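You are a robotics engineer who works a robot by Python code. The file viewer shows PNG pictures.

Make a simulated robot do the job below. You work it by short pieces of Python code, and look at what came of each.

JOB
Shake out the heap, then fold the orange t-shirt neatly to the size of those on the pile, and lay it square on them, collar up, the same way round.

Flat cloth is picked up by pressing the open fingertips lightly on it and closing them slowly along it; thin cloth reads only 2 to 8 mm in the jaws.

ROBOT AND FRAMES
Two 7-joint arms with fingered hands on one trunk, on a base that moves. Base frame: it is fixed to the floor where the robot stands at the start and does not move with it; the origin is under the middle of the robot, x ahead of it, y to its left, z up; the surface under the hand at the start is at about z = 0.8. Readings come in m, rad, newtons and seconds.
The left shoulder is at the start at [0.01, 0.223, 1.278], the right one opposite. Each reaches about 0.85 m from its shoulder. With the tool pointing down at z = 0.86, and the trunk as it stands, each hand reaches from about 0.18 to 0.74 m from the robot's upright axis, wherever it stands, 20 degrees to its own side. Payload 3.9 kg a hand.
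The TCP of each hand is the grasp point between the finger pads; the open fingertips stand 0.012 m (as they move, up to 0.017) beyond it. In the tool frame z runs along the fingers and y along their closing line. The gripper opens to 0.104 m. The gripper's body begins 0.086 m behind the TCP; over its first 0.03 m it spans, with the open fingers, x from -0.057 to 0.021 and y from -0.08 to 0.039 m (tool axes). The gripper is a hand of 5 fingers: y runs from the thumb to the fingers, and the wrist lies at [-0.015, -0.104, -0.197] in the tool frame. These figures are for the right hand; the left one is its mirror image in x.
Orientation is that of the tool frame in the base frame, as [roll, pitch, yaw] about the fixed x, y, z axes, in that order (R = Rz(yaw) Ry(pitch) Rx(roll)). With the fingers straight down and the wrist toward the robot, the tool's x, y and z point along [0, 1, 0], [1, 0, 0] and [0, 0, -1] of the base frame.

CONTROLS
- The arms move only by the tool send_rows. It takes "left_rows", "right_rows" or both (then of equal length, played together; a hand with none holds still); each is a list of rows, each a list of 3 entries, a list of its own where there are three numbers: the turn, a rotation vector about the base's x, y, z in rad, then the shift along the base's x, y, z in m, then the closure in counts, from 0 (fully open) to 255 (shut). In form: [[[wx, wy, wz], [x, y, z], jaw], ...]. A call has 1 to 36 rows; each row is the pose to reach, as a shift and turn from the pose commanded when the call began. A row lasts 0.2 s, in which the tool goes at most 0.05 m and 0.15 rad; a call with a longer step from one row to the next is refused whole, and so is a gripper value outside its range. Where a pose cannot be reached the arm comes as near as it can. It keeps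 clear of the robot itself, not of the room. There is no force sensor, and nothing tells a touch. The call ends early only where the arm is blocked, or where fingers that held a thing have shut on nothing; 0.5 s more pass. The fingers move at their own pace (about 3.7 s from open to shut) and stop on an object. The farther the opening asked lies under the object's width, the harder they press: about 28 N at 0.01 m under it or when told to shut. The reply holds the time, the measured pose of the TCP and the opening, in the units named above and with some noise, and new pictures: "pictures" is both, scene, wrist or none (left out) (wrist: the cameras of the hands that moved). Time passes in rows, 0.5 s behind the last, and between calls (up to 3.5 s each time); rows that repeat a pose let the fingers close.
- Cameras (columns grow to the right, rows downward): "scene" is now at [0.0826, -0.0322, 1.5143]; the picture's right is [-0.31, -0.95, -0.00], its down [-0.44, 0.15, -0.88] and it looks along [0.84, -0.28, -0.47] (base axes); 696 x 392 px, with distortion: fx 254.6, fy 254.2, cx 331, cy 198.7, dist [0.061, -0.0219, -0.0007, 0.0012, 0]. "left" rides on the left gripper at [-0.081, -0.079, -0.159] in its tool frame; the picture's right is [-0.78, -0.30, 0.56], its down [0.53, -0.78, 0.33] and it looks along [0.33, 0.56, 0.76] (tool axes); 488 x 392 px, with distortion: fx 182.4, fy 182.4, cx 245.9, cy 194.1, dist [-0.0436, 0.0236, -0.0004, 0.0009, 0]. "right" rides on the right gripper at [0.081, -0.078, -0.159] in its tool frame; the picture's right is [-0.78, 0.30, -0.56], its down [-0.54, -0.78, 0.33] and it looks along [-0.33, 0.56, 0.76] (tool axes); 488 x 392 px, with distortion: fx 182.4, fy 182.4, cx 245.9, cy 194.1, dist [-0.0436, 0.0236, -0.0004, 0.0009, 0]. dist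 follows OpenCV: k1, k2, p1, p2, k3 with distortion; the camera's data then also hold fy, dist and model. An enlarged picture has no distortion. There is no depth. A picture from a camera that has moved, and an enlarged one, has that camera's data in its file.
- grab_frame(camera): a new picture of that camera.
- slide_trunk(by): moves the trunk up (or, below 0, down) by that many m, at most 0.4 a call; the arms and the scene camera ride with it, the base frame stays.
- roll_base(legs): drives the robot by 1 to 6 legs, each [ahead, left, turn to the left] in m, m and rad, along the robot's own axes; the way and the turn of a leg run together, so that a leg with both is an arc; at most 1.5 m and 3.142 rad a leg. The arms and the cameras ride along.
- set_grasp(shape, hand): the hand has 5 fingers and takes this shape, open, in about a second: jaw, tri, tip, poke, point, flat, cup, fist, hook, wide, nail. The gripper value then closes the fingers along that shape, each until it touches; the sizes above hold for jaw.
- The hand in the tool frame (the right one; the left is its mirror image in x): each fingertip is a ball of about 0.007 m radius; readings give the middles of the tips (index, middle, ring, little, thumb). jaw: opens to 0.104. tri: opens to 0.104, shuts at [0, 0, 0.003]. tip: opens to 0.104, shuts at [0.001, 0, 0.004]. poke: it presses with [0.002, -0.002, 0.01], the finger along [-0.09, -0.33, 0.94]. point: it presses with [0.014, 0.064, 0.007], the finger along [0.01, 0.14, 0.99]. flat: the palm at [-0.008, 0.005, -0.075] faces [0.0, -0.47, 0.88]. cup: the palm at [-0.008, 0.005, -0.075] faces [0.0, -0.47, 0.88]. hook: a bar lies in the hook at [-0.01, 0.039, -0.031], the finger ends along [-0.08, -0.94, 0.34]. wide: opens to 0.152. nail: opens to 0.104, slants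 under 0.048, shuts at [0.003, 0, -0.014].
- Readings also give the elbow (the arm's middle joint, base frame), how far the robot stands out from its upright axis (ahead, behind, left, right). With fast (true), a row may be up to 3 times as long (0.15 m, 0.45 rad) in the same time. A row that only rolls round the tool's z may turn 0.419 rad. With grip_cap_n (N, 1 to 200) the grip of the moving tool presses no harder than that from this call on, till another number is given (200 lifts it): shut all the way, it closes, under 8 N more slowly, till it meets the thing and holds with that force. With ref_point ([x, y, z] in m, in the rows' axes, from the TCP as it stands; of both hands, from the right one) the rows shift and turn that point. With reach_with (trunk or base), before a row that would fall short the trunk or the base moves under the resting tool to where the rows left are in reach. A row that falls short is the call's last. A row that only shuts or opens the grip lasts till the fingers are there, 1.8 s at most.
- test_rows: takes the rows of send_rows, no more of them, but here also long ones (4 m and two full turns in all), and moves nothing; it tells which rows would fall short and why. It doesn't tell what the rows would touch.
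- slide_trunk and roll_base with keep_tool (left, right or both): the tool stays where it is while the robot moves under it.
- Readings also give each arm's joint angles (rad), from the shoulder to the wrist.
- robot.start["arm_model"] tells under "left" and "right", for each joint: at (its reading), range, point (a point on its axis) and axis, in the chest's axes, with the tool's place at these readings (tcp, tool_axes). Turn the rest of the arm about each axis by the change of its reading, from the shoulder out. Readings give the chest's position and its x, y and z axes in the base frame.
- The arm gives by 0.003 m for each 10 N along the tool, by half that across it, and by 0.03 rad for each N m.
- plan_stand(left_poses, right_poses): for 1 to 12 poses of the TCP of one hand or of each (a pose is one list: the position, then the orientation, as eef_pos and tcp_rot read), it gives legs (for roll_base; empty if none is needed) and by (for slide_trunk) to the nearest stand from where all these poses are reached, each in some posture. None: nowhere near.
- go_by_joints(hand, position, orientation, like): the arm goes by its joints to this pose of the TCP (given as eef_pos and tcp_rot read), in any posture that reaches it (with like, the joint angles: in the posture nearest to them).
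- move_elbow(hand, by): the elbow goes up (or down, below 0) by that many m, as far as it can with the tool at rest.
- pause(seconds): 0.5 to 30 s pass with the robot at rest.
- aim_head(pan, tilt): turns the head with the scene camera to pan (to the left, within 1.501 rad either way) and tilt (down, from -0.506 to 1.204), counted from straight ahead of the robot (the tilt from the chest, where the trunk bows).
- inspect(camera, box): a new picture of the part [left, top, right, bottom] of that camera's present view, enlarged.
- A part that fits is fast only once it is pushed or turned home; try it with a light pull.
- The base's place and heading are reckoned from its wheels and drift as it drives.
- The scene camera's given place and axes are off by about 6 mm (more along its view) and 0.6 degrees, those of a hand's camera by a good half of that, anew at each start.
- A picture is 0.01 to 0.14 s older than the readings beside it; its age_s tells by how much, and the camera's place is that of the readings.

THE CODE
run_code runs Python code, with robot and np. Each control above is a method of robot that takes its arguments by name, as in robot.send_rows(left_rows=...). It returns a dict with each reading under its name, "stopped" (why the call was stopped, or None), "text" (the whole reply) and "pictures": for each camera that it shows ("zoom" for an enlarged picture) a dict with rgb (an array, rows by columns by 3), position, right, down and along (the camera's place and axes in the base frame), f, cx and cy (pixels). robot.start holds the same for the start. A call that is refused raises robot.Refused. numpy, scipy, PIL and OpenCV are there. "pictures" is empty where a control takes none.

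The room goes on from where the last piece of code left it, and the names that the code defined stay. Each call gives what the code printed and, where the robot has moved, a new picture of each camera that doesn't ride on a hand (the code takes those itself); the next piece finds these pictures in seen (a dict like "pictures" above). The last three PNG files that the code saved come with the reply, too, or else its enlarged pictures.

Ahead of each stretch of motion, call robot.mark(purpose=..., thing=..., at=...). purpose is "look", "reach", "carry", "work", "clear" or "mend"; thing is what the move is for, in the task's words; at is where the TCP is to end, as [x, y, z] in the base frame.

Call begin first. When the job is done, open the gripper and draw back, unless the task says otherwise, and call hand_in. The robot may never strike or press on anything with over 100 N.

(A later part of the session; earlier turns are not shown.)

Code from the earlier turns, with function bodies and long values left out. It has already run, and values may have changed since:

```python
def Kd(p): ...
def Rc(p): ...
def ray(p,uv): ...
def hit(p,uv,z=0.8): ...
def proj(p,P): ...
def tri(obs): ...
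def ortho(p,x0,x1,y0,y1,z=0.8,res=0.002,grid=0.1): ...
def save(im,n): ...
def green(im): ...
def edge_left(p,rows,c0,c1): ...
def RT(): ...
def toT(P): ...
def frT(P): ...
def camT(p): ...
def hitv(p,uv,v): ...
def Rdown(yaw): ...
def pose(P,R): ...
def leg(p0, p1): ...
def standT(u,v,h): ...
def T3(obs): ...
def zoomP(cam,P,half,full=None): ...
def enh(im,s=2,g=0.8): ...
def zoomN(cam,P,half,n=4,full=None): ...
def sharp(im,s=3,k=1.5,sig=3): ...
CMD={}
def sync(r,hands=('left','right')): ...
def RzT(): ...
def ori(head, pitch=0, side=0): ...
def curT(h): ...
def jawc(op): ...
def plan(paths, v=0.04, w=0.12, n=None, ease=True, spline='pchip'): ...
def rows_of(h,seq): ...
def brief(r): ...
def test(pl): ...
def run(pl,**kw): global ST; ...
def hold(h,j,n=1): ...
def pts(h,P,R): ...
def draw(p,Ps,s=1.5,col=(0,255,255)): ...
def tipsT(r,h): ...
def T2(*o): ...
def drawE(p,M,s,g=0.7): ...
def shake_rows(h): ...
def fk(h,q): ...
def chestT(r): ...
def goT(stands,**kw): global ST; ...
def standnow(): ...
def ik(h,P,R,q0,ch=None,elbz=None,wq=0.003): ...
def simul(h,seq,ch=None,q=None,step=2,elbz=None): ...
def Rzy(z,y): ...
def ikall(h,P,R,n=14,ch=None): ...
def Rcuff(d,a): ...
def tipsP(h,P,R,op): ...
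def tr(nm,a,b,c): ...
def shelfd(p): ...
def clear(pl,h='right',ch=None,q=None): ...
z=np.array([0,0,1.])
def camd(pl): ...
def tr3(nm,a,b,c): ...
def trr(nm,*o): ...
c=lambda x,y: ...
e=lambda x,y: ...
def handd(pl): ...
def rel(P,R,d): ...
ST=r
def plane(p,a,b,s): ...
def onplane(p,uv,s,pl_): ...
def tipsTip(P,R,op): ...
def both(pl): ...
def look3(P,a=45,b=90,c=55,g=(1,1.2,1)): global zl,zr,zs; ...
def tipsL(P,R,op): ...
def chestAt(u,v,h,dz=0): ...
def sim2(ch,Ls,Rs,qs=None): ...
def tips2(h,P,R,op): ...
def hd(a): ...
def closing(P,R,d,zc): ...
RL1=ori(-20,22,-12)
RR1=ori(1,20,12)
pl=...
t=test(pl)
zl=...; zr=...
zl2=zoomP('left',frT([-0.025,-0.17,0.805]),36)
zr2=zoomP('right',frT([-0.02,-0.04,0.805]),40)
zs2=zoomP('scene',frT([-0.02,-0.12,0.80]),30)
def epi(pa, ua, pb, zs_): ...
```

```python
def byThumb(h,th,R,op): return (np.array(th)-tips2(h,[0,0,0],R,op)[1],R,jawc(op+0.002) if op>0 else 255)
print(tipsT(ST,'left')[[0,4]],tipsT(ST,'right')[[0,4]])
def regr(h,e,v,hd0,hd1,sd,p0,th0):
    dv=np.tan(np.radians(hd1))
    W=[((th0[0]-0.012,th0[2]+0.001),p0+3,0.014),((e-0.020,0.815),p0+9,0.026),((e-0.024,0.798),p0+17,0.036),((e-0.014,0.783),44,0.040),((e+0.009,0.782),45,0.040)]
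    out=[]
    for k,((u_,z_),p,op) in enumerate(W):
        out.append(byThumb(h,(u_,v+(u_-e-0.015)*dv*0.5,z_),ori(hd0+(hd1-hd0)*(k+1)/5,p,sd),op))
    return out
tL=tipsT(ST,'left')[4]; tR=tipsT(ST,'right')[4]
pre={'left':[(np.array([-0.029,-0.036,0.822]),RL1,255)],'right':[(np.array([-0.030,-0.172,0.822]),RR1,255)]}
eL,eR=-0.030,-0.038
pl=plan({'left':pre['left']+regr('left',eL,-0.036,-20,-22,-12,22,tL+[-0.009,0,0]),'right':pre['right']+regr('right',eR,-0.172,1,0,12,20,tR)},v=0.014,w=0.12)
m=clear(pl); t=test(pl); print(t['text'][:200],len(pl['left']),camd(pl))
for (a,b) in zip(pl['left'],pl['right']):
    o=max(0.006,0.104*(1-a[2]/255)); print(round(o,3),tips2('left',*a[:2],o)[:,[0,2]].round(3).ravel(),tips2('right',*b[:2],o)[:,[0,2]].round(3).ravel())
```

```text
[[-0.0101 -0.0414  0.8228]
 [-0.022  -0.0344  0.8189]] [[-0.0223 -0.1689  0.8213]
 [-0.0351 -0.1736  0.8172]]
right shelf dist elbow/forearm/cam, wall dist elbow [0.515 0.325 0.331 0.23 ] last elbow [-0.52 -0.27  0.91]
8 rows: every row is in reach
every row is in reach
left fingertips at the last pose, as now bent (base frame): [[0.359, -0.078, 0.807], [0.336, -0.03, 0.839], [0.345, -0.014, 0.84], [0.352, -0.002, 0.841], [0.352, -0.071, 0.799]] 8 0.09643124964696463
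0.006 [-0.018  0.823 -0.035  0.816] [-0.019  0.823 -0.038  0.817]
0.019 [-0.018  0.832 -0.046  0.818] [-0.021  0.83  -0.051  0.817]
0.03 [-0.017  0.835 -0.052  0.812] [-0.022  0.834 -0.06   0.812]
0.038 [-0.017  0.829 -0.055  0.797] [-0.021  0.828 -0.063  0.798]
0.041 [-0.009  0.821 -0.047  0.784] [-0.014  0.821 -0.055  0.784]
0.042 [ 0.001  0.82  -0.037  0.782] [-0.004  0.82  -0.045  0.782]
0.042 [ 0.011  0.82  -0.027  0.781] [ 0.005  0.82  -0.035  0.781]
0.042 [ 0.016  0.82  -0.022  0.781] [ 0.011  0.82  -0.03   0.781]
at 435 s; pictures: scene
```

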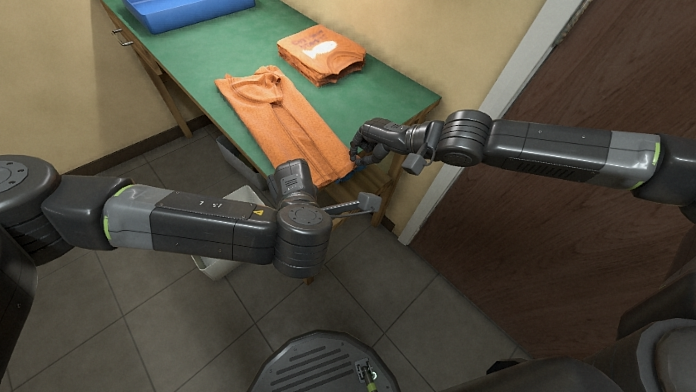

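```python
def regr(h,e,v,hd0,hd1,sd,p0,th0):
    dv=np.tan(np.radians(hd1))
    W=[((th0[0]-0.010,th0[2]+0.001),p0+3,0.016),((e-0.020,0.814),p0+9,0.028),((e-0.023,0.797),p0+17,0.040),((e-0.013,0.785),44,0.050),((e+0.009,0.785),46,0.052)]
    return [byThumb(h,(u_,v+(u_-e-0.015)*dv*0.5,z_),ori(hd0+(hd1-hd0)*(k+1)/5,p,sd),op) for k,((u_,z_),p,op) in enumerate(W)]
r=run({h:pre[h] for h in pre}) if False else None
p2=plan({'left':pre['left']+regr('left',eL,-0.036,-20,-22,-12,22,tL+[-0.009,0,0]),'right':pre['right']+regr('right',eR,-0.172,1,0,12,20,tR)},v=0.009,w=0.08)
p2['left']=[(P,R,(255 if i==0 else min(j,jawc(0.012+0.006*(i-1))))) for i,(P,R,j) in enumerate(p2['left'])] if False else p2['left']
for (a,b) in zip(p2['left'],p2['right']):
    o=max(0.006,0.104*(1-a[2]/255)); print(round(o,3),tips2('left',*a[:2],o)[:,[0,2]].round(3).ravel(),tips2('right',*b[:2],o)[:,[0,2]].round(3).ravel())
t=test(p2); print(t['text'][:60])
if 'short' not in t['text']:
    robot.mark(purpose='mend',thing='hem corners of the orange t-shirt',at=frT(p2['right'][-1][0]).tolist())
    r=run(p2); print(tipsT(r,'left')[[0,4]],tipsT(r,'right')[[0,4]])
    zl2=zoomP('left',frT([-0.025,-0.17,0.805]),40); save(enh(zl2['rgb'],1,0.6),'a.png')
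    zr2=zoomP('right',frT([-0.02,-0.04,0.805]),44); save(enh(zr2['rgb'],1,0.6),'b.png')
    zs2=zoomP('scene',frT([-0.02,-0.11,0.80]),36); save(enh(zs2['rgb'],1,0.8),'c.png')
```

```text
0.006 [-0.016  0.823 -0.034  0.816] [-0.019  0.823 -0.038  0.817]
0.01 [-0.018  0.827 -0.039  0.819] [-0.019  0.826 -0.041  0.818]
0.023 [-0.014  0.834 -0.046  0.817] [-0.018  0.831 -0.053  0.816]
0.031 [-0.015  0.835 -0.051  0.812] [-0.019  0.834 -0.059  0.813]
0.038 [-0.014  0.833 -0.053  0.803] [-0.018  0.831 -0.061  0.803]
0.044 [-0.012  0.83  -0.053  0.794] [-0.015  0.829 -0.061  0.794]
0.05 [-0.003  0.829 -0.047  0.786] [-0.007  0.828 -0.055  0.786]
0.052 [ 0.006  0.83  -0.039  0.784] [ 0.001  0.83  -0.047  0.784]
0.053 [ 0.014  0.831 -0.031  0.784] [ 0.009  0.831 -0.039  0.784]
0.054 [ 0.02   0.832 -0.025  0.784] [ 0.015  0.832 -0.033  0.784]
0.054 [ 0.023  0.833 -0.022  0.784] [ 0.018  0.833 -0.03   0.784]
11 rows: every row is in reach
every row is in reach
left fingertips at the last pose, as n
left T [ 0.0003 -0.0431  0.81  ] open 0.053 elbow [0.04 0.29 0.96] q [1.407, 0.089, -1.993, 1.955, -0.274, -1.829, 2.037]
right T [-0.0068 -0.1726  0.8096] open 0.0528 elbow [-0.51 -0.27  0.91] q [0.347, 1.082, -0.592, 1.984, -0.515, -0.04, 1.648]
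t 439.2 stopped None chest [-0.38   0.223  1.072] [-0.19, 0.202]
[[ 0.0244 -0.0534  0.8313]
 [-0.0214 -0.0358  0.7828]] [[ 0.0195 -0.1721  0.8311]
 [-0.0282 -0.1716  0.7827]]
at 439 s; pictures: scene, a.png, b.png, c.png
```

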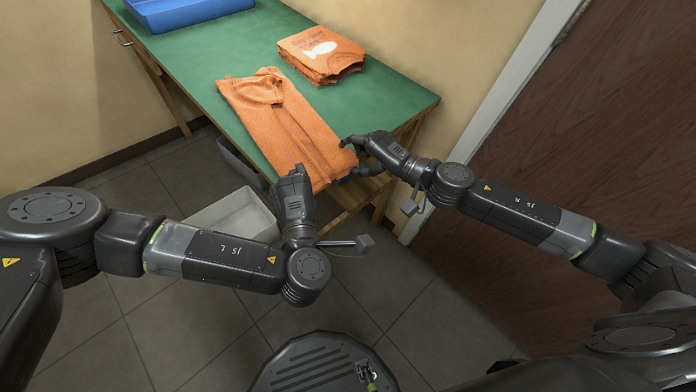

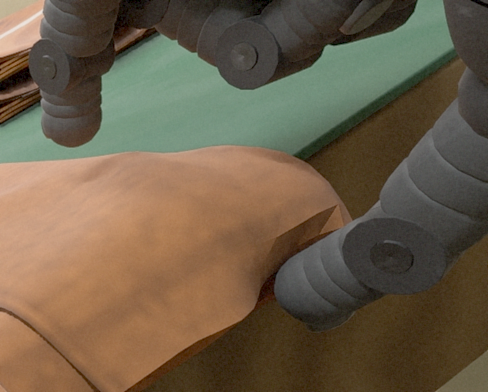

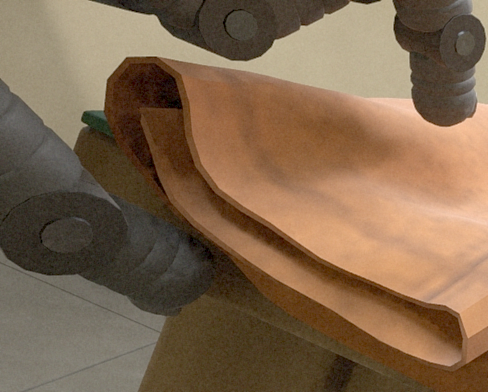

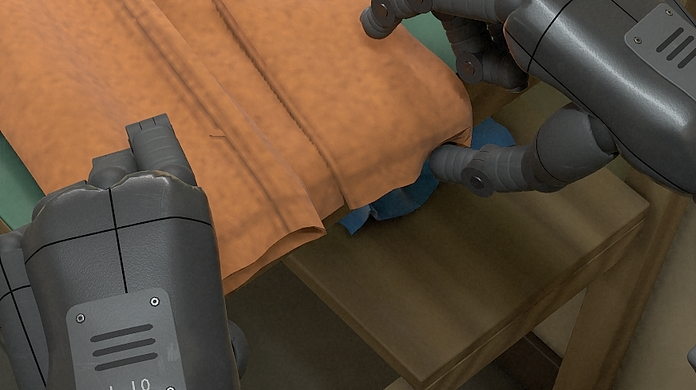

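```python
a=zoomP('left',frT([-0.024,-0.172,0.787]),20); save(enh(a['rgb'],1,0.45),'a.png')
b=zoomP('right',frT([-0.018,-0.04,0.79]),22); save(enh(b['rgb'],1,0.45),'b.png')
c=zoomP('right',frT([-0.024,-0.17,0.79]),36); d_=zoomP('left',frT([-0.018,-0.04,0.79]),36)
save(np.hstack([enh(c['rgb'],1,0.5),enh(d_['rgb'],1,0.5)]),'c.png')
print(camT(a)['position'],camT(b)['position'])
```

```text
[-0.1824 -0.0192  0.8725] [-0.1859 -0.1259  0.8724]
at 439 s; pictures: a.png, b.png, c.png
```

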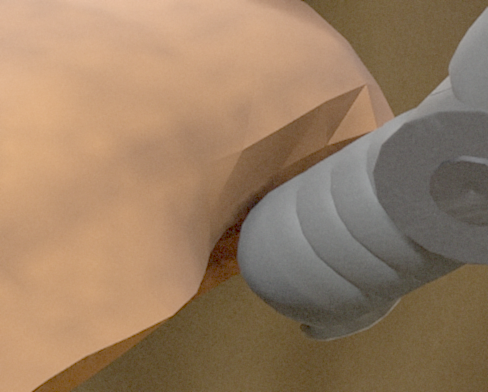

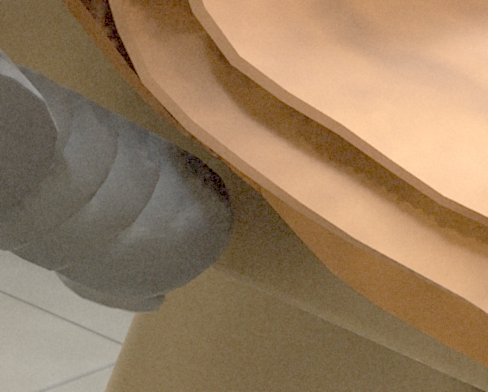

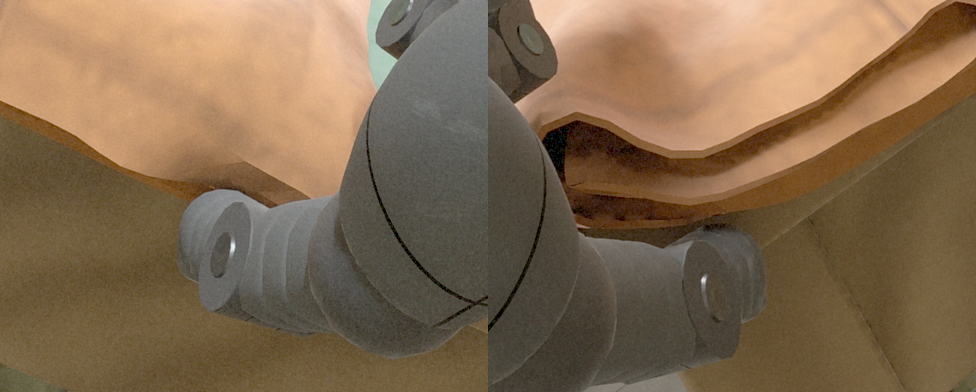

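```python
Lw=[byThumb('left',(-0.021,-0.036,0.781),ori(-22,47,-12),0.052),byThumb('left',(-0.017,-0.037,0.779),ori(-22,48,-12),0.052),byThumb('left',(-0.0135,-0.038,0.781),ori(-22,49,-12),0.052),byThumb('left',(-0.013,-0.038,0.790),ori(-22,50,-12),0.048),byThumb('left',(-0.013,-0.038,0.799),ori(-22,50,-12),0.042)]
Rw=[byThumb('right',(-0.033,-0.172,0.772),ori(0,51,12),0.057),byThumb('right',(-0.025,-0.172,0.766),ori(0,55,12),0.060),byThumb('right',(-0.015,-0.172,0.770),ori(0,55,12),0.058),byThumb('right',(-0.015,-0.172,0.786),ori(0,53,12),0.050),byThumb('right',(-0.019,-0.172,0.799),ori(0,51,12),0.042)]
pl=plan({'left':Lw,'right':Rw},v=0.008,w=0.08)
for (a,b) in zip(pl['left'],pl['right']):
    o=0.104*(1-a[2]/255);o2=0.104*(1-b[2]/255); print(round(o,3),tips2('left',*a[:2],o)[:,[0,2]].round(3).ravel(),tips2('right',*b[:2],o2)[:,[0,2]].round(3).ravel())
t=test(pl); print(t['text'][:60])
if 'short' not in t['text']:
    r=run(pl); print(tipsT(r,'left')[[0,4]],tipsT(r,'right')[[0,4]])
    a=zoomP('left',frT([-0.02,-0.172,0.805]),28); save(enh(a['rgb'],1,0.55),'a.png')
    b=zoomP('right',frT([-0.015,-0.04,0.805]),30); save(enh(b['rgb'],1,0.55),'b.png')
    c=zoomP('right',frT([-0.02,-0.17,0.805]),42); d_=zoomP('left',frT([-0.015,-0.04,0.805]),42)
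    save(np.hstack([enh(c['rgb'],1,0.6),enh(d_['rgb'],1,0.6)]),'c.png')
```

```text
0.054 [ 0.022  0.831 -0.022  0.783] [ 0.015  0.83  -0.033  0.779]
0.054 [ 0.022  0.829 -0.021  0.78 ] [ 0.013  0.827 -0.033  0.77 ]
0.054 [ 0.026  0.828 -0.017  0.778] [ 0.02   0.827 -0.024  0.765]
0.054 [ 0.028  0.831 -0.014  0.78 ] [ 0.028  0.829 -0.016  0.769]
0.052 [ 0.027  0.834 -0.014  0.785] [ 0.026  0.833 -0.015  0.778]
0.049 [ 0.024  0.839 -0.014  0.791] [ 0.024  0.839 -0.016  0.788]
0.045 [ 0.023  0.841 -0.014  0.796] [ 0.02   0.841 -0.018  0.795]
0.044 [ 0.022  0.842 -0.014  0.798] [ 0.018  0.843 -0.02   0.798]
8 rows: every row is in reach
every row is in reach
left fingertips at the last pose, as n
left T [ 0.0037 -0.0441  0.8214] open 0.0431 elbow [0.02 0.32 0.91] q [1.229, 0.152, -1.838, 1.948, -0.508, -1.768, 1.833]
right T [-0.0025 -0.1721  0.8213] open 0.0451 elbow [-0.52 -0.25  0.88] q [0.239, 0.977, -0.431, 1.97, -0.578, 0.031, 1.616]
t 441.3 stopped None chest [-0.38   0.223  1.072] [-0.19, 0.202]
[[ 0.0231 -0.0538  0.8406]
 [-0.0112 -0.0379  0.7971]] [[ 0.0193 -0.1705  0.8415]
 [-0.0194 -0.1712  0.795 ]]
at 441 s; pictures: scene, a.png, b.png, c.png
```

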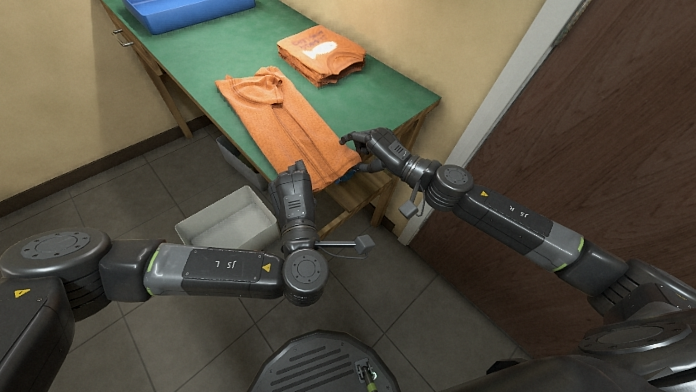

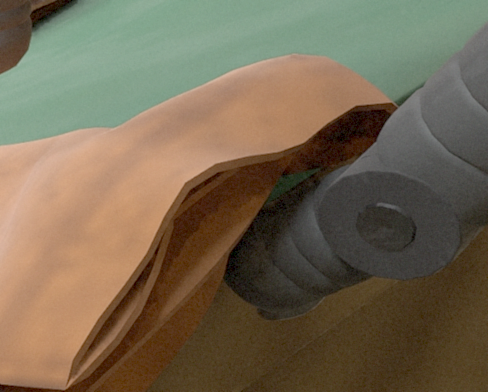

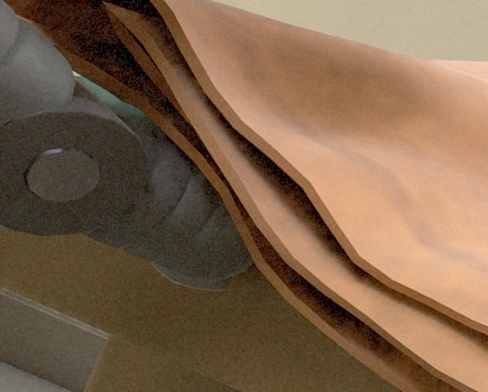

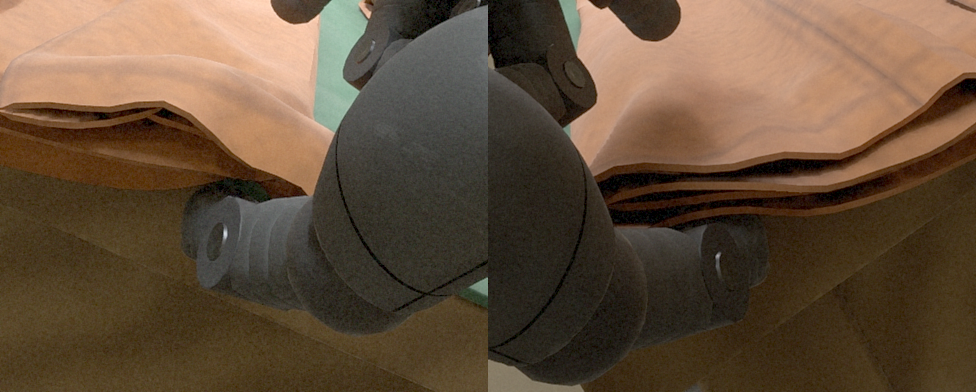

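```python
RLh=ori(-22,50,-12); RRh=ori(0,51,12)
def cl2(h,R,v,u0,u1):
    S=[((u0,0.804),0.036),((u0+0.001,0.808),0.030),(((u0+u1)/2,0.811),0.024),((u1,0.812),0.018),((u1,0.812),0.012),((u1,0.812),0.006)]
    out=[byThumb(h,(u_,v,z_),R,op) for (u_,z_),op in S]
    P=out[-1][0]; out[-1]=(P,R,255); return out+[(P,R,255),(P+[0,0,0.010],R,255),(P+[0.002,0,0.026],R,255)]
pl={'left':cl2('left',RLh,-0.038,-0.013,-0.009),'right':cl2('right',RRh,-0.172,-0.018,-0.013)}
t=test(pl); print(t['text'][:60],camd(pl))
if 'short' not in t['text']:
    robot.mark(purpose='work',thing='hem of the orange t-shirt',at=frT(pl['right'][-1][0]).tolist())
    r=run(pl); print(tipsT(r,'left')[[0,4]],tipsT(r,'right')[[0,4]])
    a=zoomP('left',frT([-0.01,-0.165,0.835]),32); save(enh(a['rgb'],1,0.55),'a.png')
    b=zoomP('right',frT([-0.005,-0.045,0.835]),34); save(enh(b['rgb'],1,0.55),'b.png')
    c=zoomP('right',frT([-0.01,-0.165,0.835]),50); d_=zoomP('left',frT([-0.005,-0.045,0.835]),50)
    save(np.hstack([enh(c['rgb'],1,0.6),enh(d_['rgb'],1,0.6)]),'c.png')
```

```text
9 rows: every row is in reach
every row is in reach
left fingertips at the last pose, as n 0.10889465108131005
left T [-0.0005 -0.0398  0.847 ] open 0.005 elbow [0.01 0.34 0.88] q [1.098, 0.182, -1.662, 2.016, -0.607, -1.717, 1.63]
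right T [-0.0054 -0.1718  0.8463] open 0.0 elbow [-0.52 -0.27  0.9 ] q [0.283, 1.058, -0.461, 2.032, -0.534, -0.023, 1.648]
t 443.7 stopped None chest [-0.38   0.223  1.072] [-0.19, 0.202]
[[ 0.0015 -0.0436  0.8465]
 [-0.0087 -0.0381  0.8344]] [[ 0.0016 -0.1697  0.8474]
 [-0.0093 -0.1716  0.8349]]
at 444 s; pictures: scene, a.png, b.png, c.png
```

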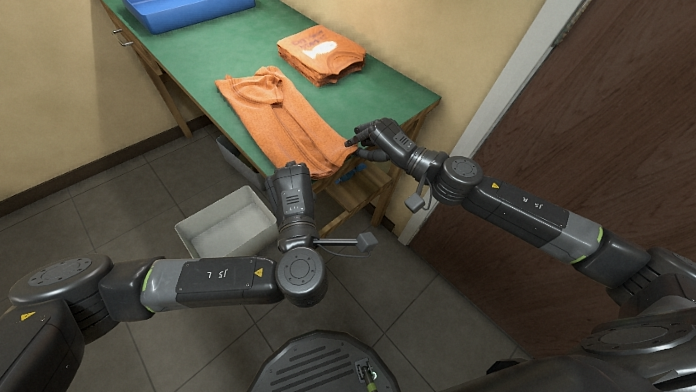

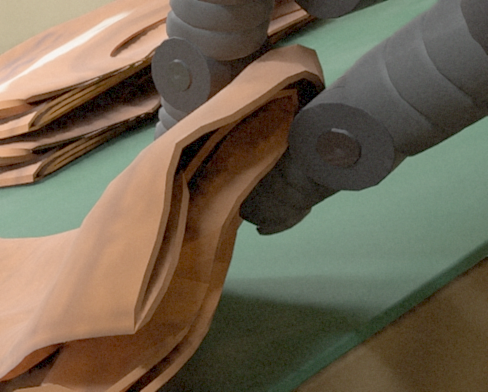

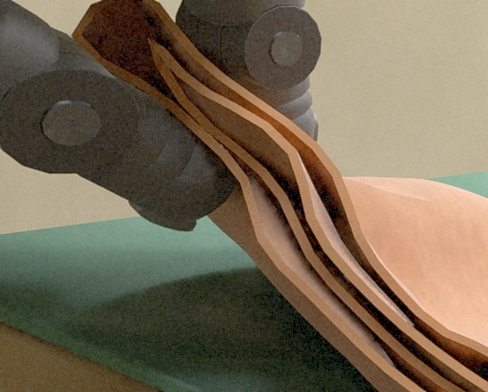

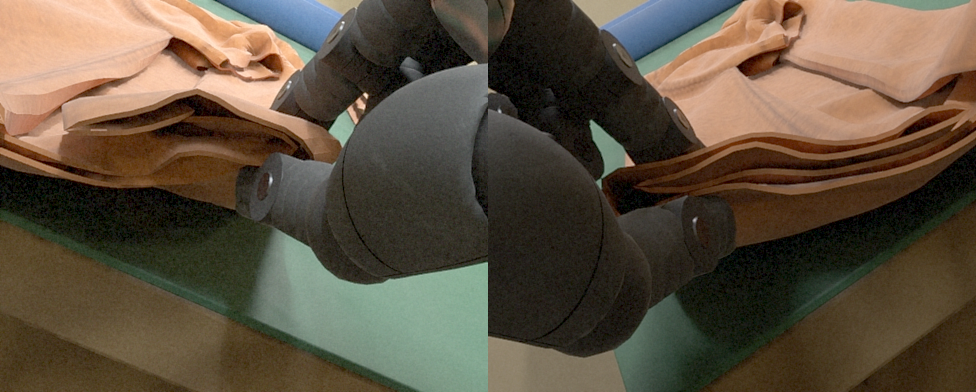

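```python
def fp(h,x,hh):
    if h=='left': u0,v0,u1,v1=-0.006,-0.039,0.408,-0.087
    else: u0,v0,u1,v1=-0.014,-0.173,0.378,-0.223
    k=(u1-u0)/0.414; s=x/0.414
    return np.array([u0+(u1-u0)*s,v0+(v1-v0)*s,0.806+hh*k])
XH=[(0.07,0.088,50),(0.14,0.158,50),(0.20,0.200,48),(0.245,0.184,44),(0.285,0.146,38)]
Lw=[(fp('left',x,hh),ori(-22+i*1.5,p,-12),255) for i,(x,hh,p) in enumerate(XH)]
Rw=[(fp('right',x,hh),ori(0,p,12),255) for i,(x,hh,p) in enumerate(XH)]
pl=plan({'left':Lw,'right':Rw},v=0.028,w=0.1)
m=clear(pl); t=test(pl); print(t['text'][:200],len(pl['left']),camd(pl),handd(pl))
if 'short' not in t['text'] and m[0]>0.085 and m[1]>0.085 and camd(pl)>0.07:
    robot.mark(purpose='work',thing='fold the hem of the orange t-shirt up to its shoulders',at=frT(Rw[-1][0]).tolist())
    r=run(pl)
    zs=zoomP('scene',frT([0.28,-0.13,0.86]),60); save(zs['rgb'],'a.png')
    pL=robot.grab_frame(camera='left')['pictures']['left']; pr=robot.grab_frame(camera='right')['pictures']['right']
    save(enh(pL['rgb'],2,0.9),'b.png'); save(enh(pr['rgb'],2,1.0),'c.png')
```

```text
right shelf dist elbow/forearm/cam, wall dist elbow [0.278 0.173 0.182 0.236] last elbow [-0.24 -0.25  1.1 ]
15 rows: every row is in reach
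every row is in reach
left fingertips at the last pose, as now bent (base frame): [[0.611, -0.198, 0.95], [0.594, -0.158, 0.989], [0.601, -0.141, 0.99], [0.606, -0.13, 0.993], [0.603, -0.19, 0.941]]
r 15 0.09311440459910467 0.09764484021021128
left T [ 0.2803 -0.0722  0.9524] open 0.0 elbow [0.06 0.34 0.99] q [1.456, 0.244, -1.255, 1.374, 0.07, -1.115, 1.405]
right T [ 0.2568 -0.2072  0.944 ] open 0.0 elbow [-0.24 -0.25  1.1 ] q [1.857, 0.543, -1.986, 1.08, 0.206, 0.12, 1.772]
t 447.8 stopped None chest [-0.377  0.222  1.072] [-0.19, 0.202]
at 448 s; pictures: scene, a.png, b.png, c.png
```

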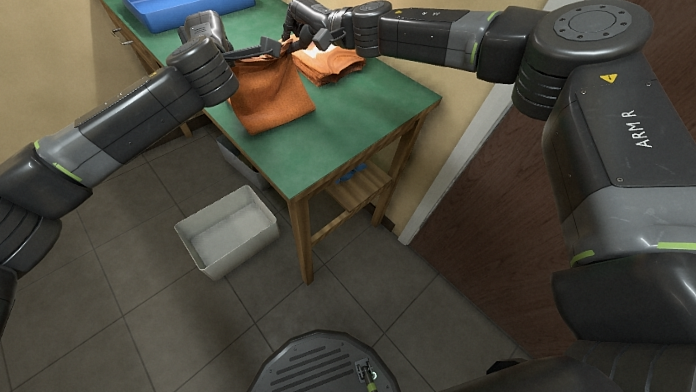

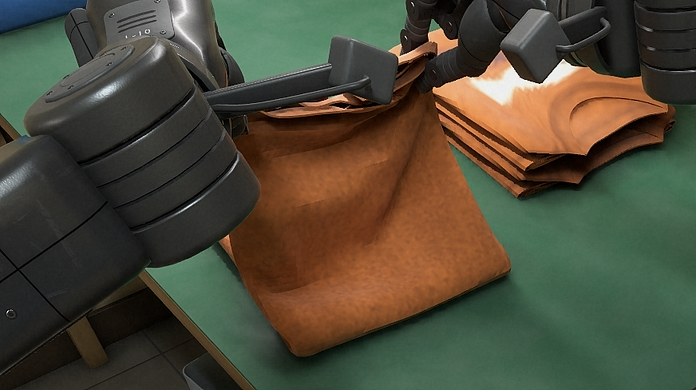

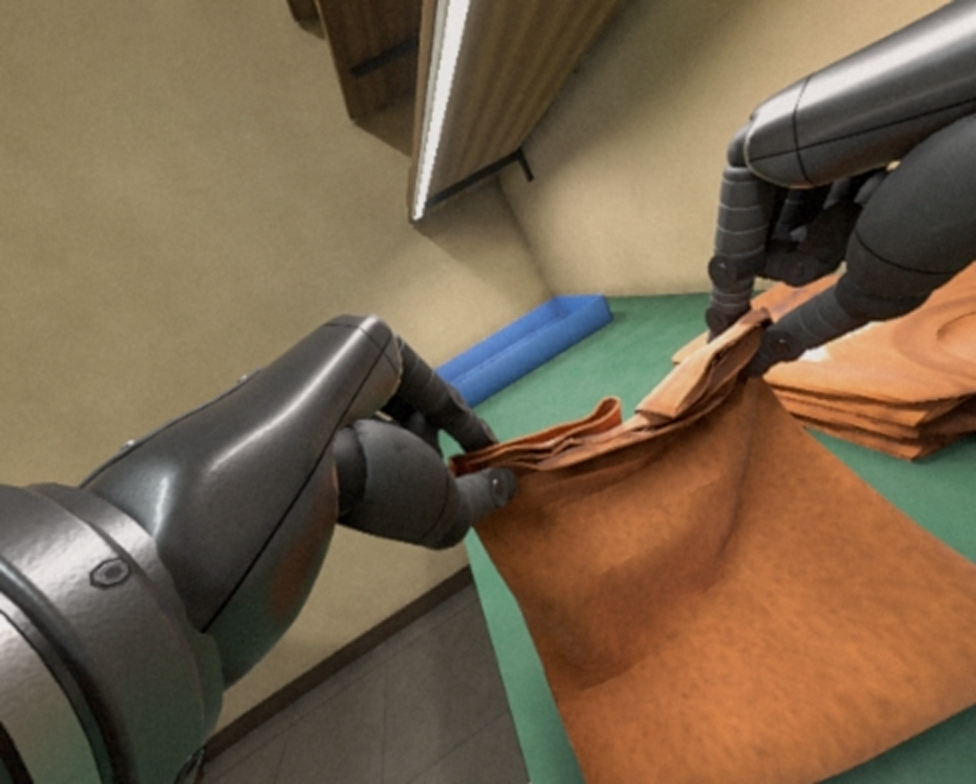

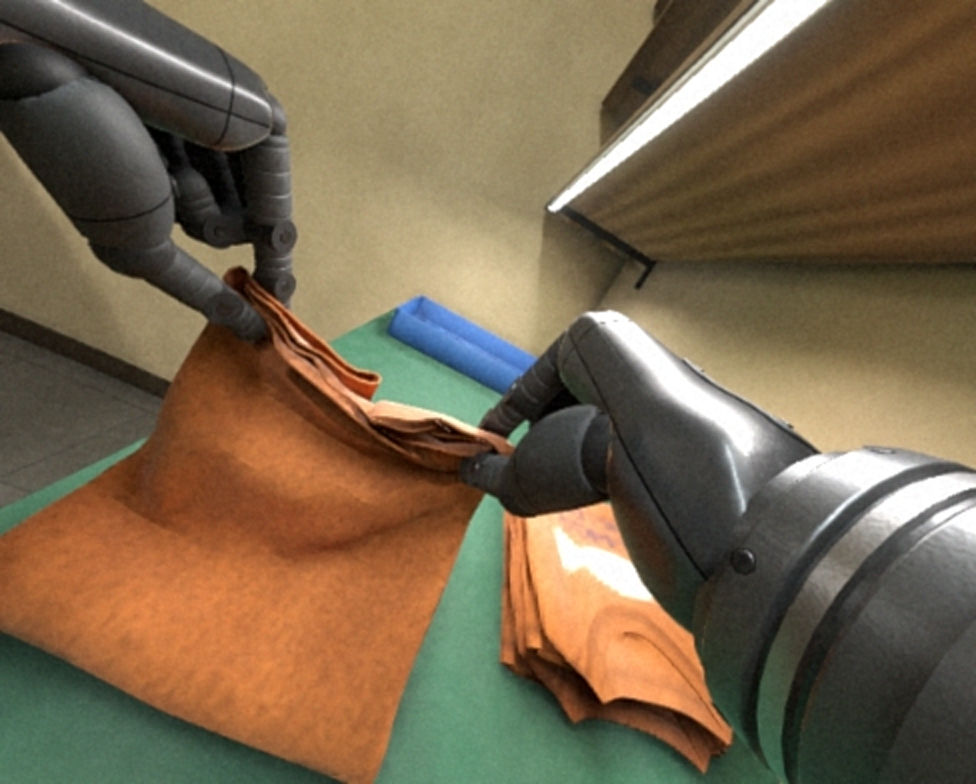

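```python
print('fold L',toT(hit(zs,(300,356),0.805)),'fold R',toT(hit(zs,(508,274),0.805)))
print('R cam fold edge',toT(hit(pr,(0/2,630/2),0.808)),toT(hit(pr,(200/2,725/2),0.808)),toT(hit(pr,(340/2,782/2),0.808)))
print('L cam fold edge',toT(hit(pL,(830/2,782/2),0.808)),toT(hit(pL,(975/2,705/2),0.808)))
robot.mark(purpose='work',thing='fold the hem of the orange t-shirt up to its shoulders',at=frT(fp('right',0.285,0.146)).tolist())
r=goT([(-0.215,0.195,-22)],keep_tool='both'); print(r['text'][:300])
CMD['left'][2]=255.;CMD['right'][2]=255.
s=r['pictures']['scene']
zs=zoomP('scene',frT([0.30,-0.13,0.85]),70,s); save(zs['rgb'],'a.png')
```

```text
fold L [[ 0.2078 -0.0293  0.805 ]] fold R [[ 0.1862 -0.2113  0.805 ]]
R cam fold edge [[ 0.1963 -0.0558  0.808 ]] [[ 0.183  -0.1428  0.808 ]] [[ 0.1779 -0.2076  0.808 ]]
L cam fold edge [[ 0.1789 -0.1147  0.808 ]] [[ 0.1739 -0.1763  0.808 ]]
left T [ 0.2825 -0.0773  0.9517] open 0.0 elbow [0.22 0.31 0.96] q [1.375, 0.197, -1.33, 1.925, -0.031, -1.642, 1.484]
right T [ 0.2582 -0.212   0.9436] open 0.0 elbow [-0.22 -0.36  1.1 ] q [2.0, 1.143, -2.039, 1.95, 0.124, -0.208, 1.705]
t 452.9 stopped None chest [-0.201  0.186  1.072] [-0.19, 0.202]
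stand [ -0.2109   0.1878 -22.1735]
time: 452.9
left_eef_pos: [0.6114, -0.1999, 0.9517]
left_tcp_rot: [2.466, 0.166, 0.82]
left_opening: 0.0
left_shape: tip
left_fingertips: [[-0.0021, 0.0017, 0.0034], [0.0083, -0.0016, -0.0575], [0.025, -0.003, -0.0652], [0.0376, -0.0056, -0.0703], [-0.0003, -0.0142, 0.0023]]
left_joint angles: [1.37
at 453 s; pictures: scene, a.png
```

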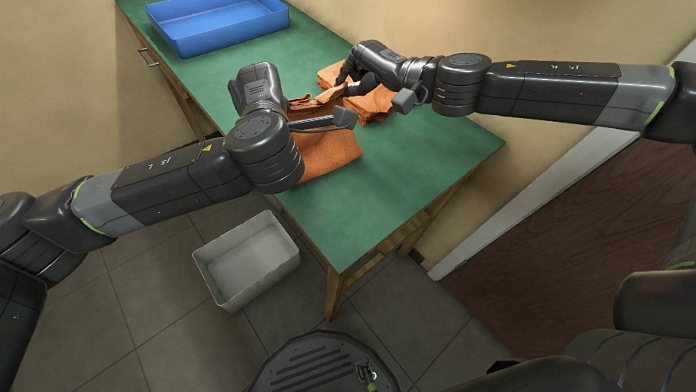

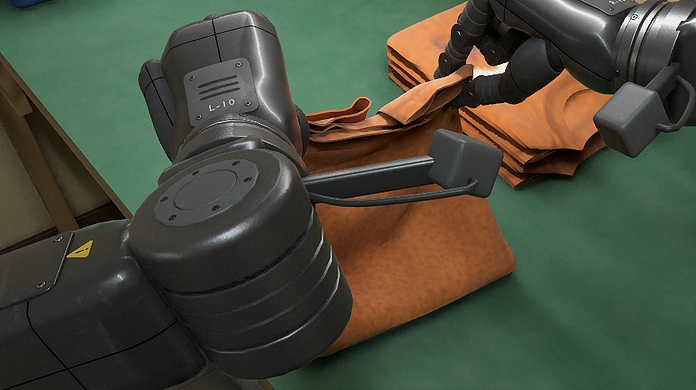

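```python
XH=[(0.312,0.138,32),(0.345,0.108,24),(0.372,0.078,16)]
Lw=[(fp('left',x,hh),ori(-18,p,-12),255) for i,(x,hh,p) in enumerate(XH)]
Rw=[(fp('right',x,hh),ori(0,p,12),255) for i,(x,hh,p) in enumerate(XH)]
pl=plan({'left':Lw,'right':Rw},v=0.022,w=0.09)
m=clear(pl); t=test(pl); print(t['text'][:200],len(pl['left']),camd(pl),handd(pl))
if 'short' not in t['text'] and m[0]>0.085 and m[1]>0.085 and camd(pl)>0.07:
    robot.mark(purpose='work',thing='fold the hem of the orange t-shirt up to its shoulders',at=frT(Rw[-1][0]).tolist())
    r=run(pl)
    zs=zoomP('scene',frT([0.33,-0.14,0.84]),65); save(zs['rgb'],'a.png')
    pL=robot.grab_frame(camera='left')['pictures']['left']; pr=robot.grab_frame(camera='right')['pictures']['right']
    save(enh(pL['rgb'],2,0.9),'b.png'); save(enh(pr['rgb'],2,1.0),'c.png')
```

```text
right shelf dist elbow/forearm/cam, wall dist elbow [0.093 0.073 0.164 0.194] last elbow [-0.08 -0.29  1.19]
7 rows: every row is in reach
every row is in reach
left fingertips at the last pose, as now bent (base frame): [[0.688, -0.234, 0.882], [0.687, -0.204, 0.936], [0.695, -0.189, 0.94], [0.701, -0.177, 0.941], [0.678, -0.224, 0.877] 7 0.08620774025585413 0.13471618528585366
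at 453 s; pictures: scene
```

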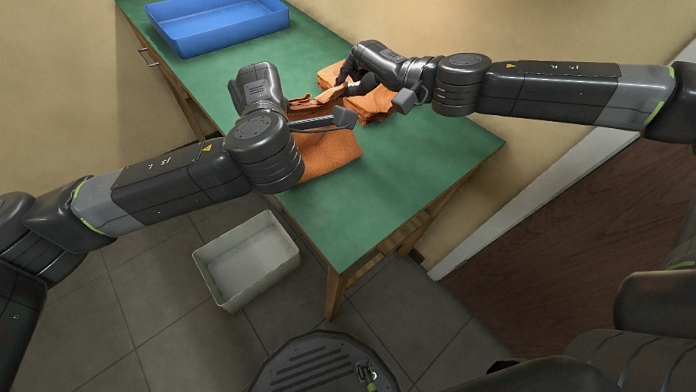

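```python
robot.mark(purpose='work',thing='fold the hem of the orange t-shirt up to its shoulders',at=frT(Rw[-1][0]).tolist())
r=robot.move_elbow(hand='right',by=-0.11); ST=r; brief(r)
pl=plan({'left':Lw,'right':Rw},v=0.022,w=0.09)
m=clear(pl); t=test(pl); print(t['text'][:100],len(pl['left']),camd(pl),handd(pl))
if 'short' not in t['text'] and m[0]>0.085 and m[1]>0.085 and camd(pl)>0.07:
    r=run(pl)
    zs=zoomP('scene',frT([0.33,-0.14,0.84]),65); save(zs['rgb'],'a.png')
    pL=robot.grab_frame(camera='left')['pictures']['left']; pr=robot.grab_frame(camera='right')['pictures']['right']
    save(enh(pL['rgb'],2,0.9),'b.png'); save(enh(pr['rgb'],2,1.0),'c.png')
```

```text
left T [ 0.282  -0.0772  0.952 ] open 0.0 elbow [0.22 0.31 0.96] q [1.372, 0.197, -1.332, 1.923, -0.033, -1.641, 1.485]
right T [ 0.2577 -0.2119  0.9437] open 0.0 elbow [-0.23 -0.35  0.99] q [1.147, 1.119, -0.988, 1.948, 0.941, -0.431, 0.613]
t 455.0 stopped None chest [-0.202  0.186  1.073] [-0.19, 0.202]
right shelf dist elbow/forearm/cam, wall dist elbow [0.257 0.152 0.164 0.198] last elbow [-0.11 -0.32  0.99]
7 rows: every row is in reach
every row is in reach
left fingertips at the last pose, as now bent (base frame): [[0.688, -0.234, 0 7 0.08620774025585413 0.13471618528585366
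left T [ 0.3654 -0.0824  0.8843] open 0.0 elbow [0.22 0.31 0.96] q [1.367, 0.22, -1.183, 1.541, 0.389, -1.354, 1.288]
right T [ 0.3382 -0.2176  0.8801] open 0.0 elbow [-0.11 -0.32  0.99] q [1.384, 0.771, -1.148, 1.466, 1.279, -0.78, 0.288]
t 457.3 stopped None chest [-0.2    0.186  1.072] [-0.19, 0.202]
at 458 s; pictures: scene, a.png, b.png, c.png
```

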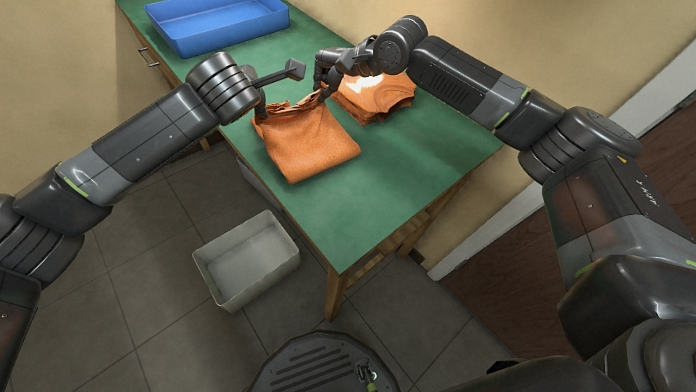

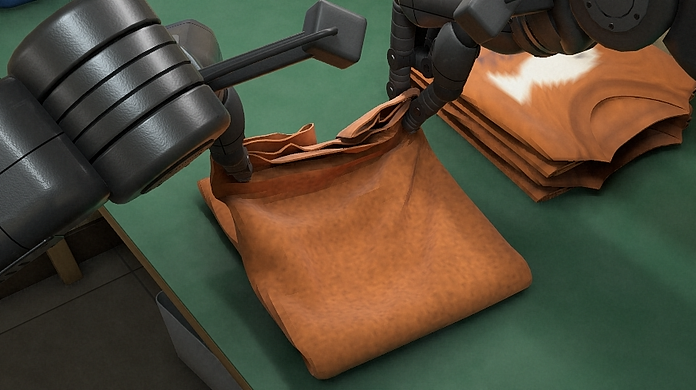

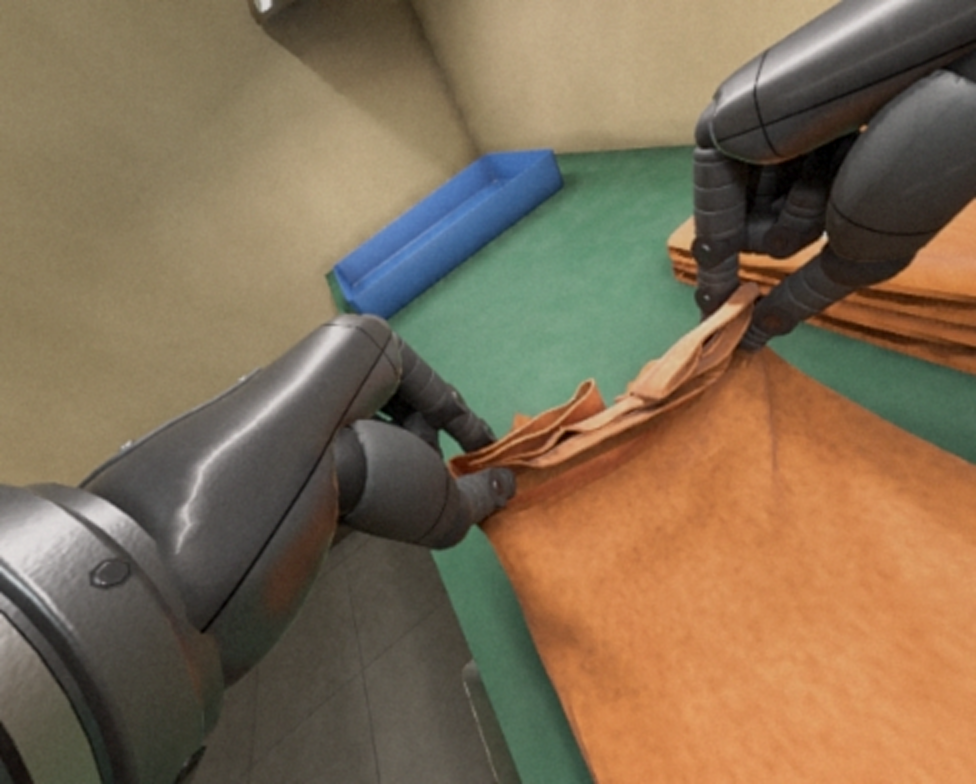

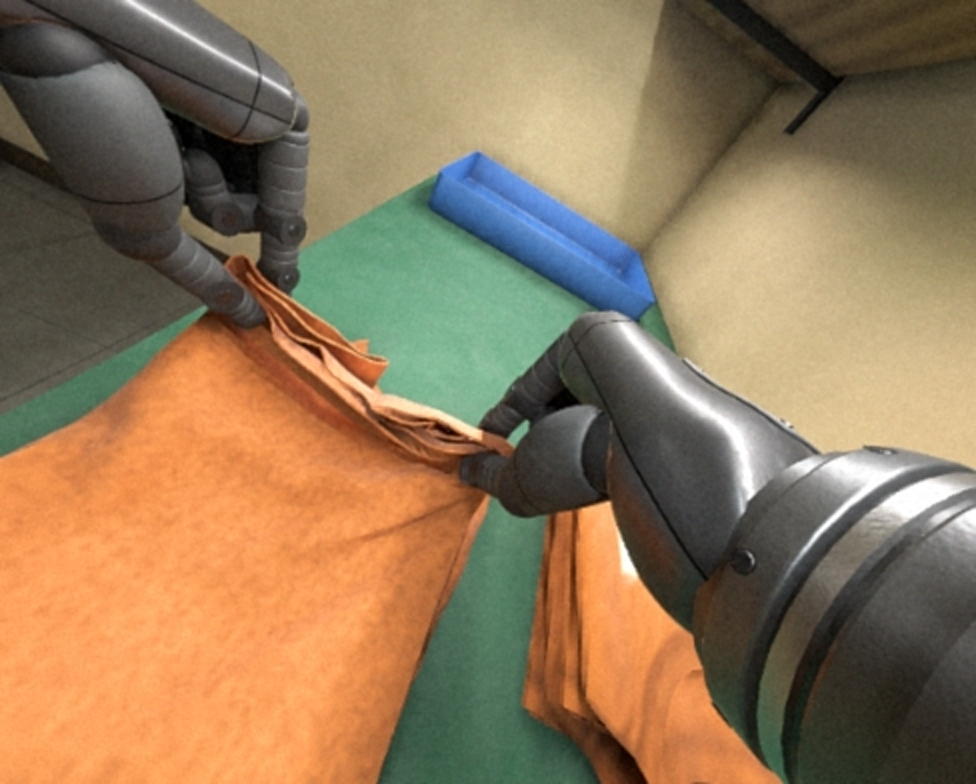

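```python
print('shoulder L',toT(hit(zs,(200,182),0.812)))
print('HPS L',T2((pL,(518,416),2),(pr,(365,342),2)), toT(hit(pL,(259,208),0.812)), toT(hit(pr,(182.5,171),0.812)))
print('fold L',toT(hit(zs,(318,376),0.805)),'fold R',toT(hit(zs,(531,282),0.808)))
s=robot.grab_frame(camera='scene')['pictures']['scene']
print('table corner',toT(hit(s,(339,273),0.8)))
print('hem L corner',T2((pL,(452,462),2),(pr,(235,260),2)),'hem R corner',T2((pL,(755,288),2),(zs,(415,90),1)))
print('pile near corners',toT(hit(pr,(525/2,708/2),0.803)),toT(hit(zs,(536,201),0.803)))
```

```text
shoulder L [[ 0.4428 -0.064   0.812 ]]
HPS L (array([ 0.443 , -0.1132,  0.817 ]), array([0.0005, 0.0005])) [[ 0.4487 -0.1139  0.812 ]] [[ 0.4479 -0.1118  0.812 ]]
fold L [[ 0.2169 -0.0344  0.805 ]] fold R [[ 0.1928 -0.2194  0.808 ]]
table corner [[-0.0002  0.0038  0.8   ]]
hem L corner (array([ 0.3616, -0.0645,  0.901 ]), array([0.0016, 0.0016])) hem R corner (array([ 0.3037, -0.187 ,  0.9302]), array([0.002, 0.002]))
pile near corners [[ 0.2564 -0.2966  0.803 ]] [[ 0.265  -0.2906  0.803 ]]
at 458 s; pictures: none, as the robot has not moved
```

```python
Lw=[((0.395,-0.085,0.861),ori(-18,10,-12),255),((0.413,-0.087,0.836),ori(-18,4,-12),255)]
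Rw=[((0.361,-0.221,0.864),ori(-1,10,12),255),((0.377,-0.224,0.846),ori(-2,4,12),255)]
pl=plan({'left':Lw,'right':Rw},v=0.018,w=0.09)
m=clear(pl); t=test(pl); print(t['text'][:100],len(pl['left']),camd(pl),handd(pl))
if 'short' not in t['text'] and m[0]>0.085 and m[1]>0.085 and camd(pl)>0.07:
    r=run(pl)
    zs=zoomP('scene',frT([0.33,-0.14,0.83]),60); save(zs['rgb'],'a.png')
    pL=robot.grab_frame(camera='left')['pictures']['left']; pr=robot.grab_frame(camera='right')['pictures']['right']
    save(enh(pL['rgb'],2,0.9),'b.png'); save(enh(pr['rgb'],2,1.0),'c.png')
```

```text
right shelf dist elbow/forearm/cam, wall dist elbow [0.225 0.156 0.176 0.23 ] last elbow [-0.04 -0.28  1.  ]
6 rows: every row is in reach
every row is in reach
left fingertips at the last pose, as now bent (base frame): [[0.731, -0.254, 0 6 0.0765644460641164 0.19464898352400797
left T [ 0.4134 -0.087   0.8367] open 0.0 elbow [0.22 0.29 0.97] q [1.379, 0.136, -1.127, 1.166, 0.595, -1.215, 1.079]
right T [ 0.3767 -0.2234  0.8461] open 0.0 elbow [-0.05 -0.28  1.  ] q [1.464, 0.545, -1.189, 1.089, 1.356, -0.949, 0.166]
t 459.3 stopped None chest [-0.2    0.186  1.072] [-0.19, 0.202]
at 460 s; pictures: scene, a.png, b.png, c.png
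```

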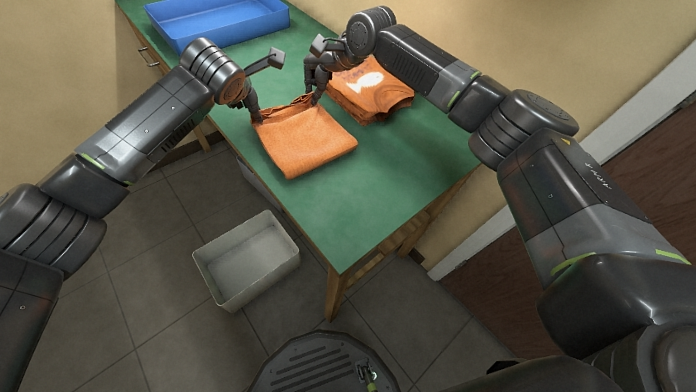

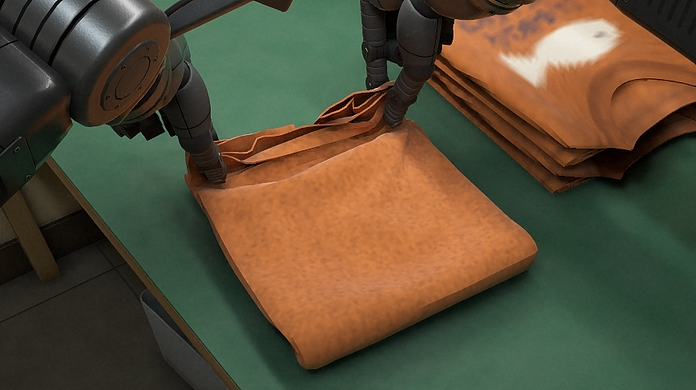

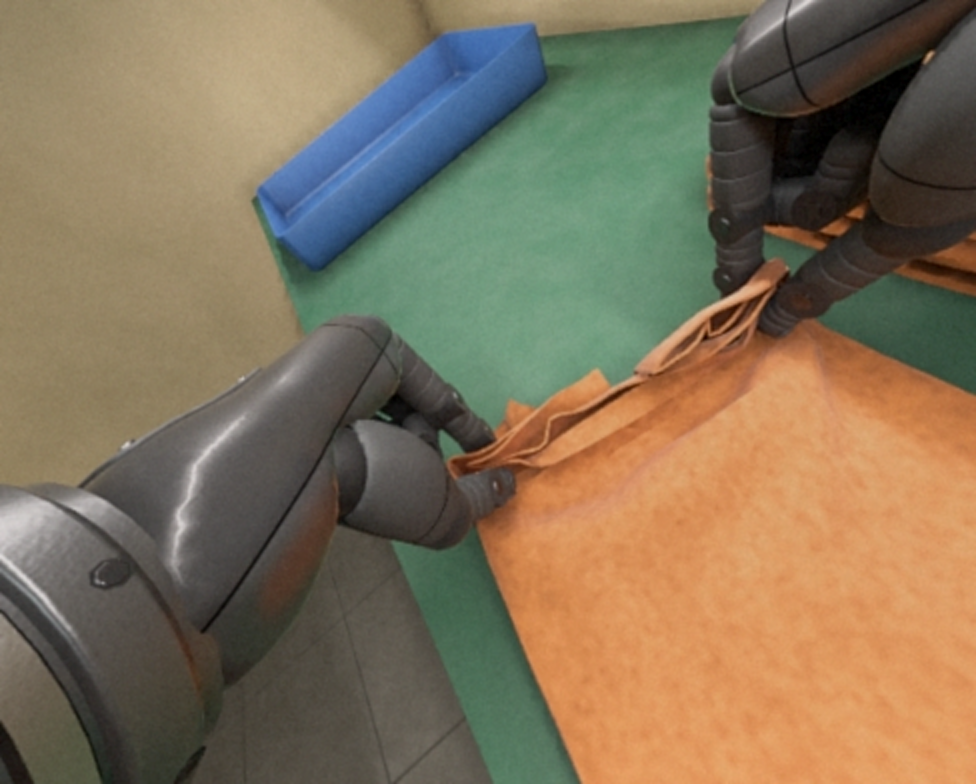

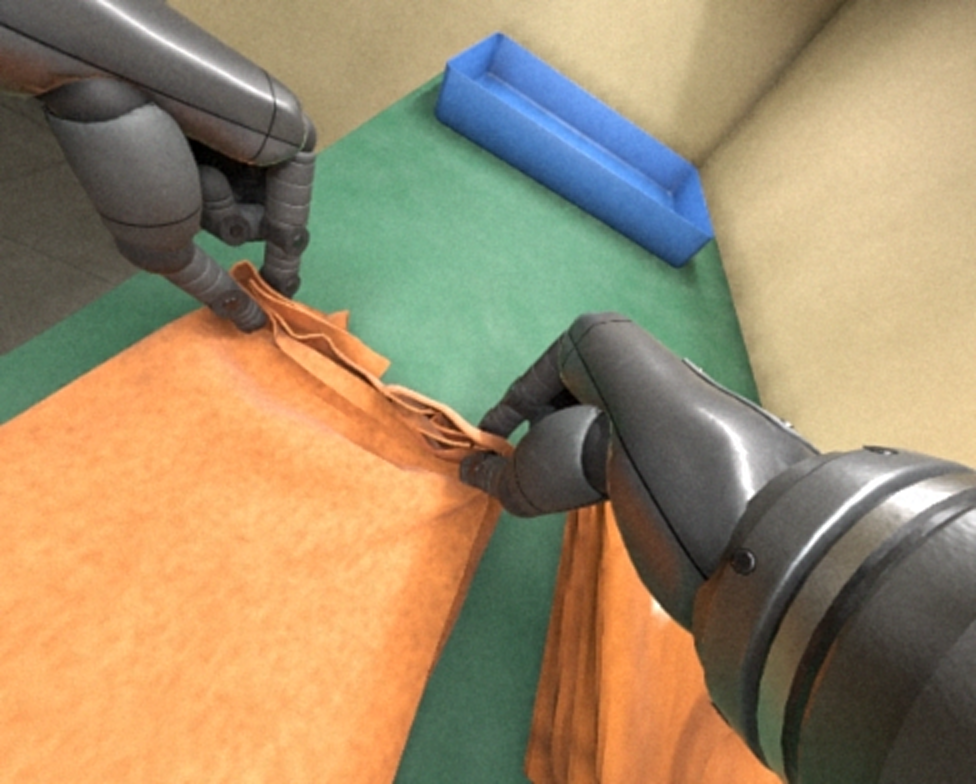

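```python
def relf(h,d):
    P,R,_=curT(h)
    return [(P+d*0.004,R,jawc(0.010)),(P+d*0.008,R,jawc(0.016)),(P+d*0.013+z*0.001,R,jawc(0.022)),(P+d*0.018+z*0.002,R,jawc(0.028)),(P+d*0.023+z*0.004,R,jawc(0.034)),(P+d*0.026+z*0.010,R,jawc(0.040)),(P+d*0.024+z*0.022,R,jawc(0.044)),(P+d*0.018+z*0.036,R,jawc(0.046))]
pl={'left':relf('left',hd(-14)),'right':relf('right',hd(-4))}
m=clear(pl); t=test(pl); print(t['text'][:100],camd(pl))
if 'short' not in t['text'] and m[0]>0.085 and m[1]>0.085 and camd(pl)>0.07:
    robot.mark(purpose='clear',thing='hem of the orange t-shirt',at=frT(pl['right'][-1][0]).tolist())
    r=run(pl)
    zs=zoomP('scene',frT([0.34,-0.14,0.83]),58); save(zs['rgb'],'a.png')
    zl=zoomP('left',frT([0.41,-0.14,0.82]),105); save(enh(zl['rgb'],1.5,0.9),'b.png')
    zr=zoomP('right',frT([0.41,-0.17,0.82]),105); save(enh(zr['rgb'],1.5,1.1),'c.png')
```

```text
right shelf dist elbow/forearm/cam, wall dist elbow [0.202 0.126 0.151 0.27 ] last elbow [-0.02 -0.27  1.02]
8 rows: every row is in reach
every row is in reach
left fingertips at the last pose, as now bent (base frame): [[0.746, -0.264, 0 0.07214376419924198
left T [ 0.43   -0.0917  0.8719] open 0.0441 elbow [0.22 0.27 0.99] q [1.463, 0.105, -1.112, 1.077, 0.66, -1.227, 1.019]
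right T [ 0.3945 -0.2245  0.8827] open 0.0462 elbow [-0.03 -0.27  1.02] q [1.552, 0.487, -1.196, 0.984, 1.405, -0.995, 0.124]
t 462.7 stopped None chest [-0.199  0.186  1.072] [-0.19, 0.202]
at 463 s; pictures: scene, a.png, b.png, c.png
```

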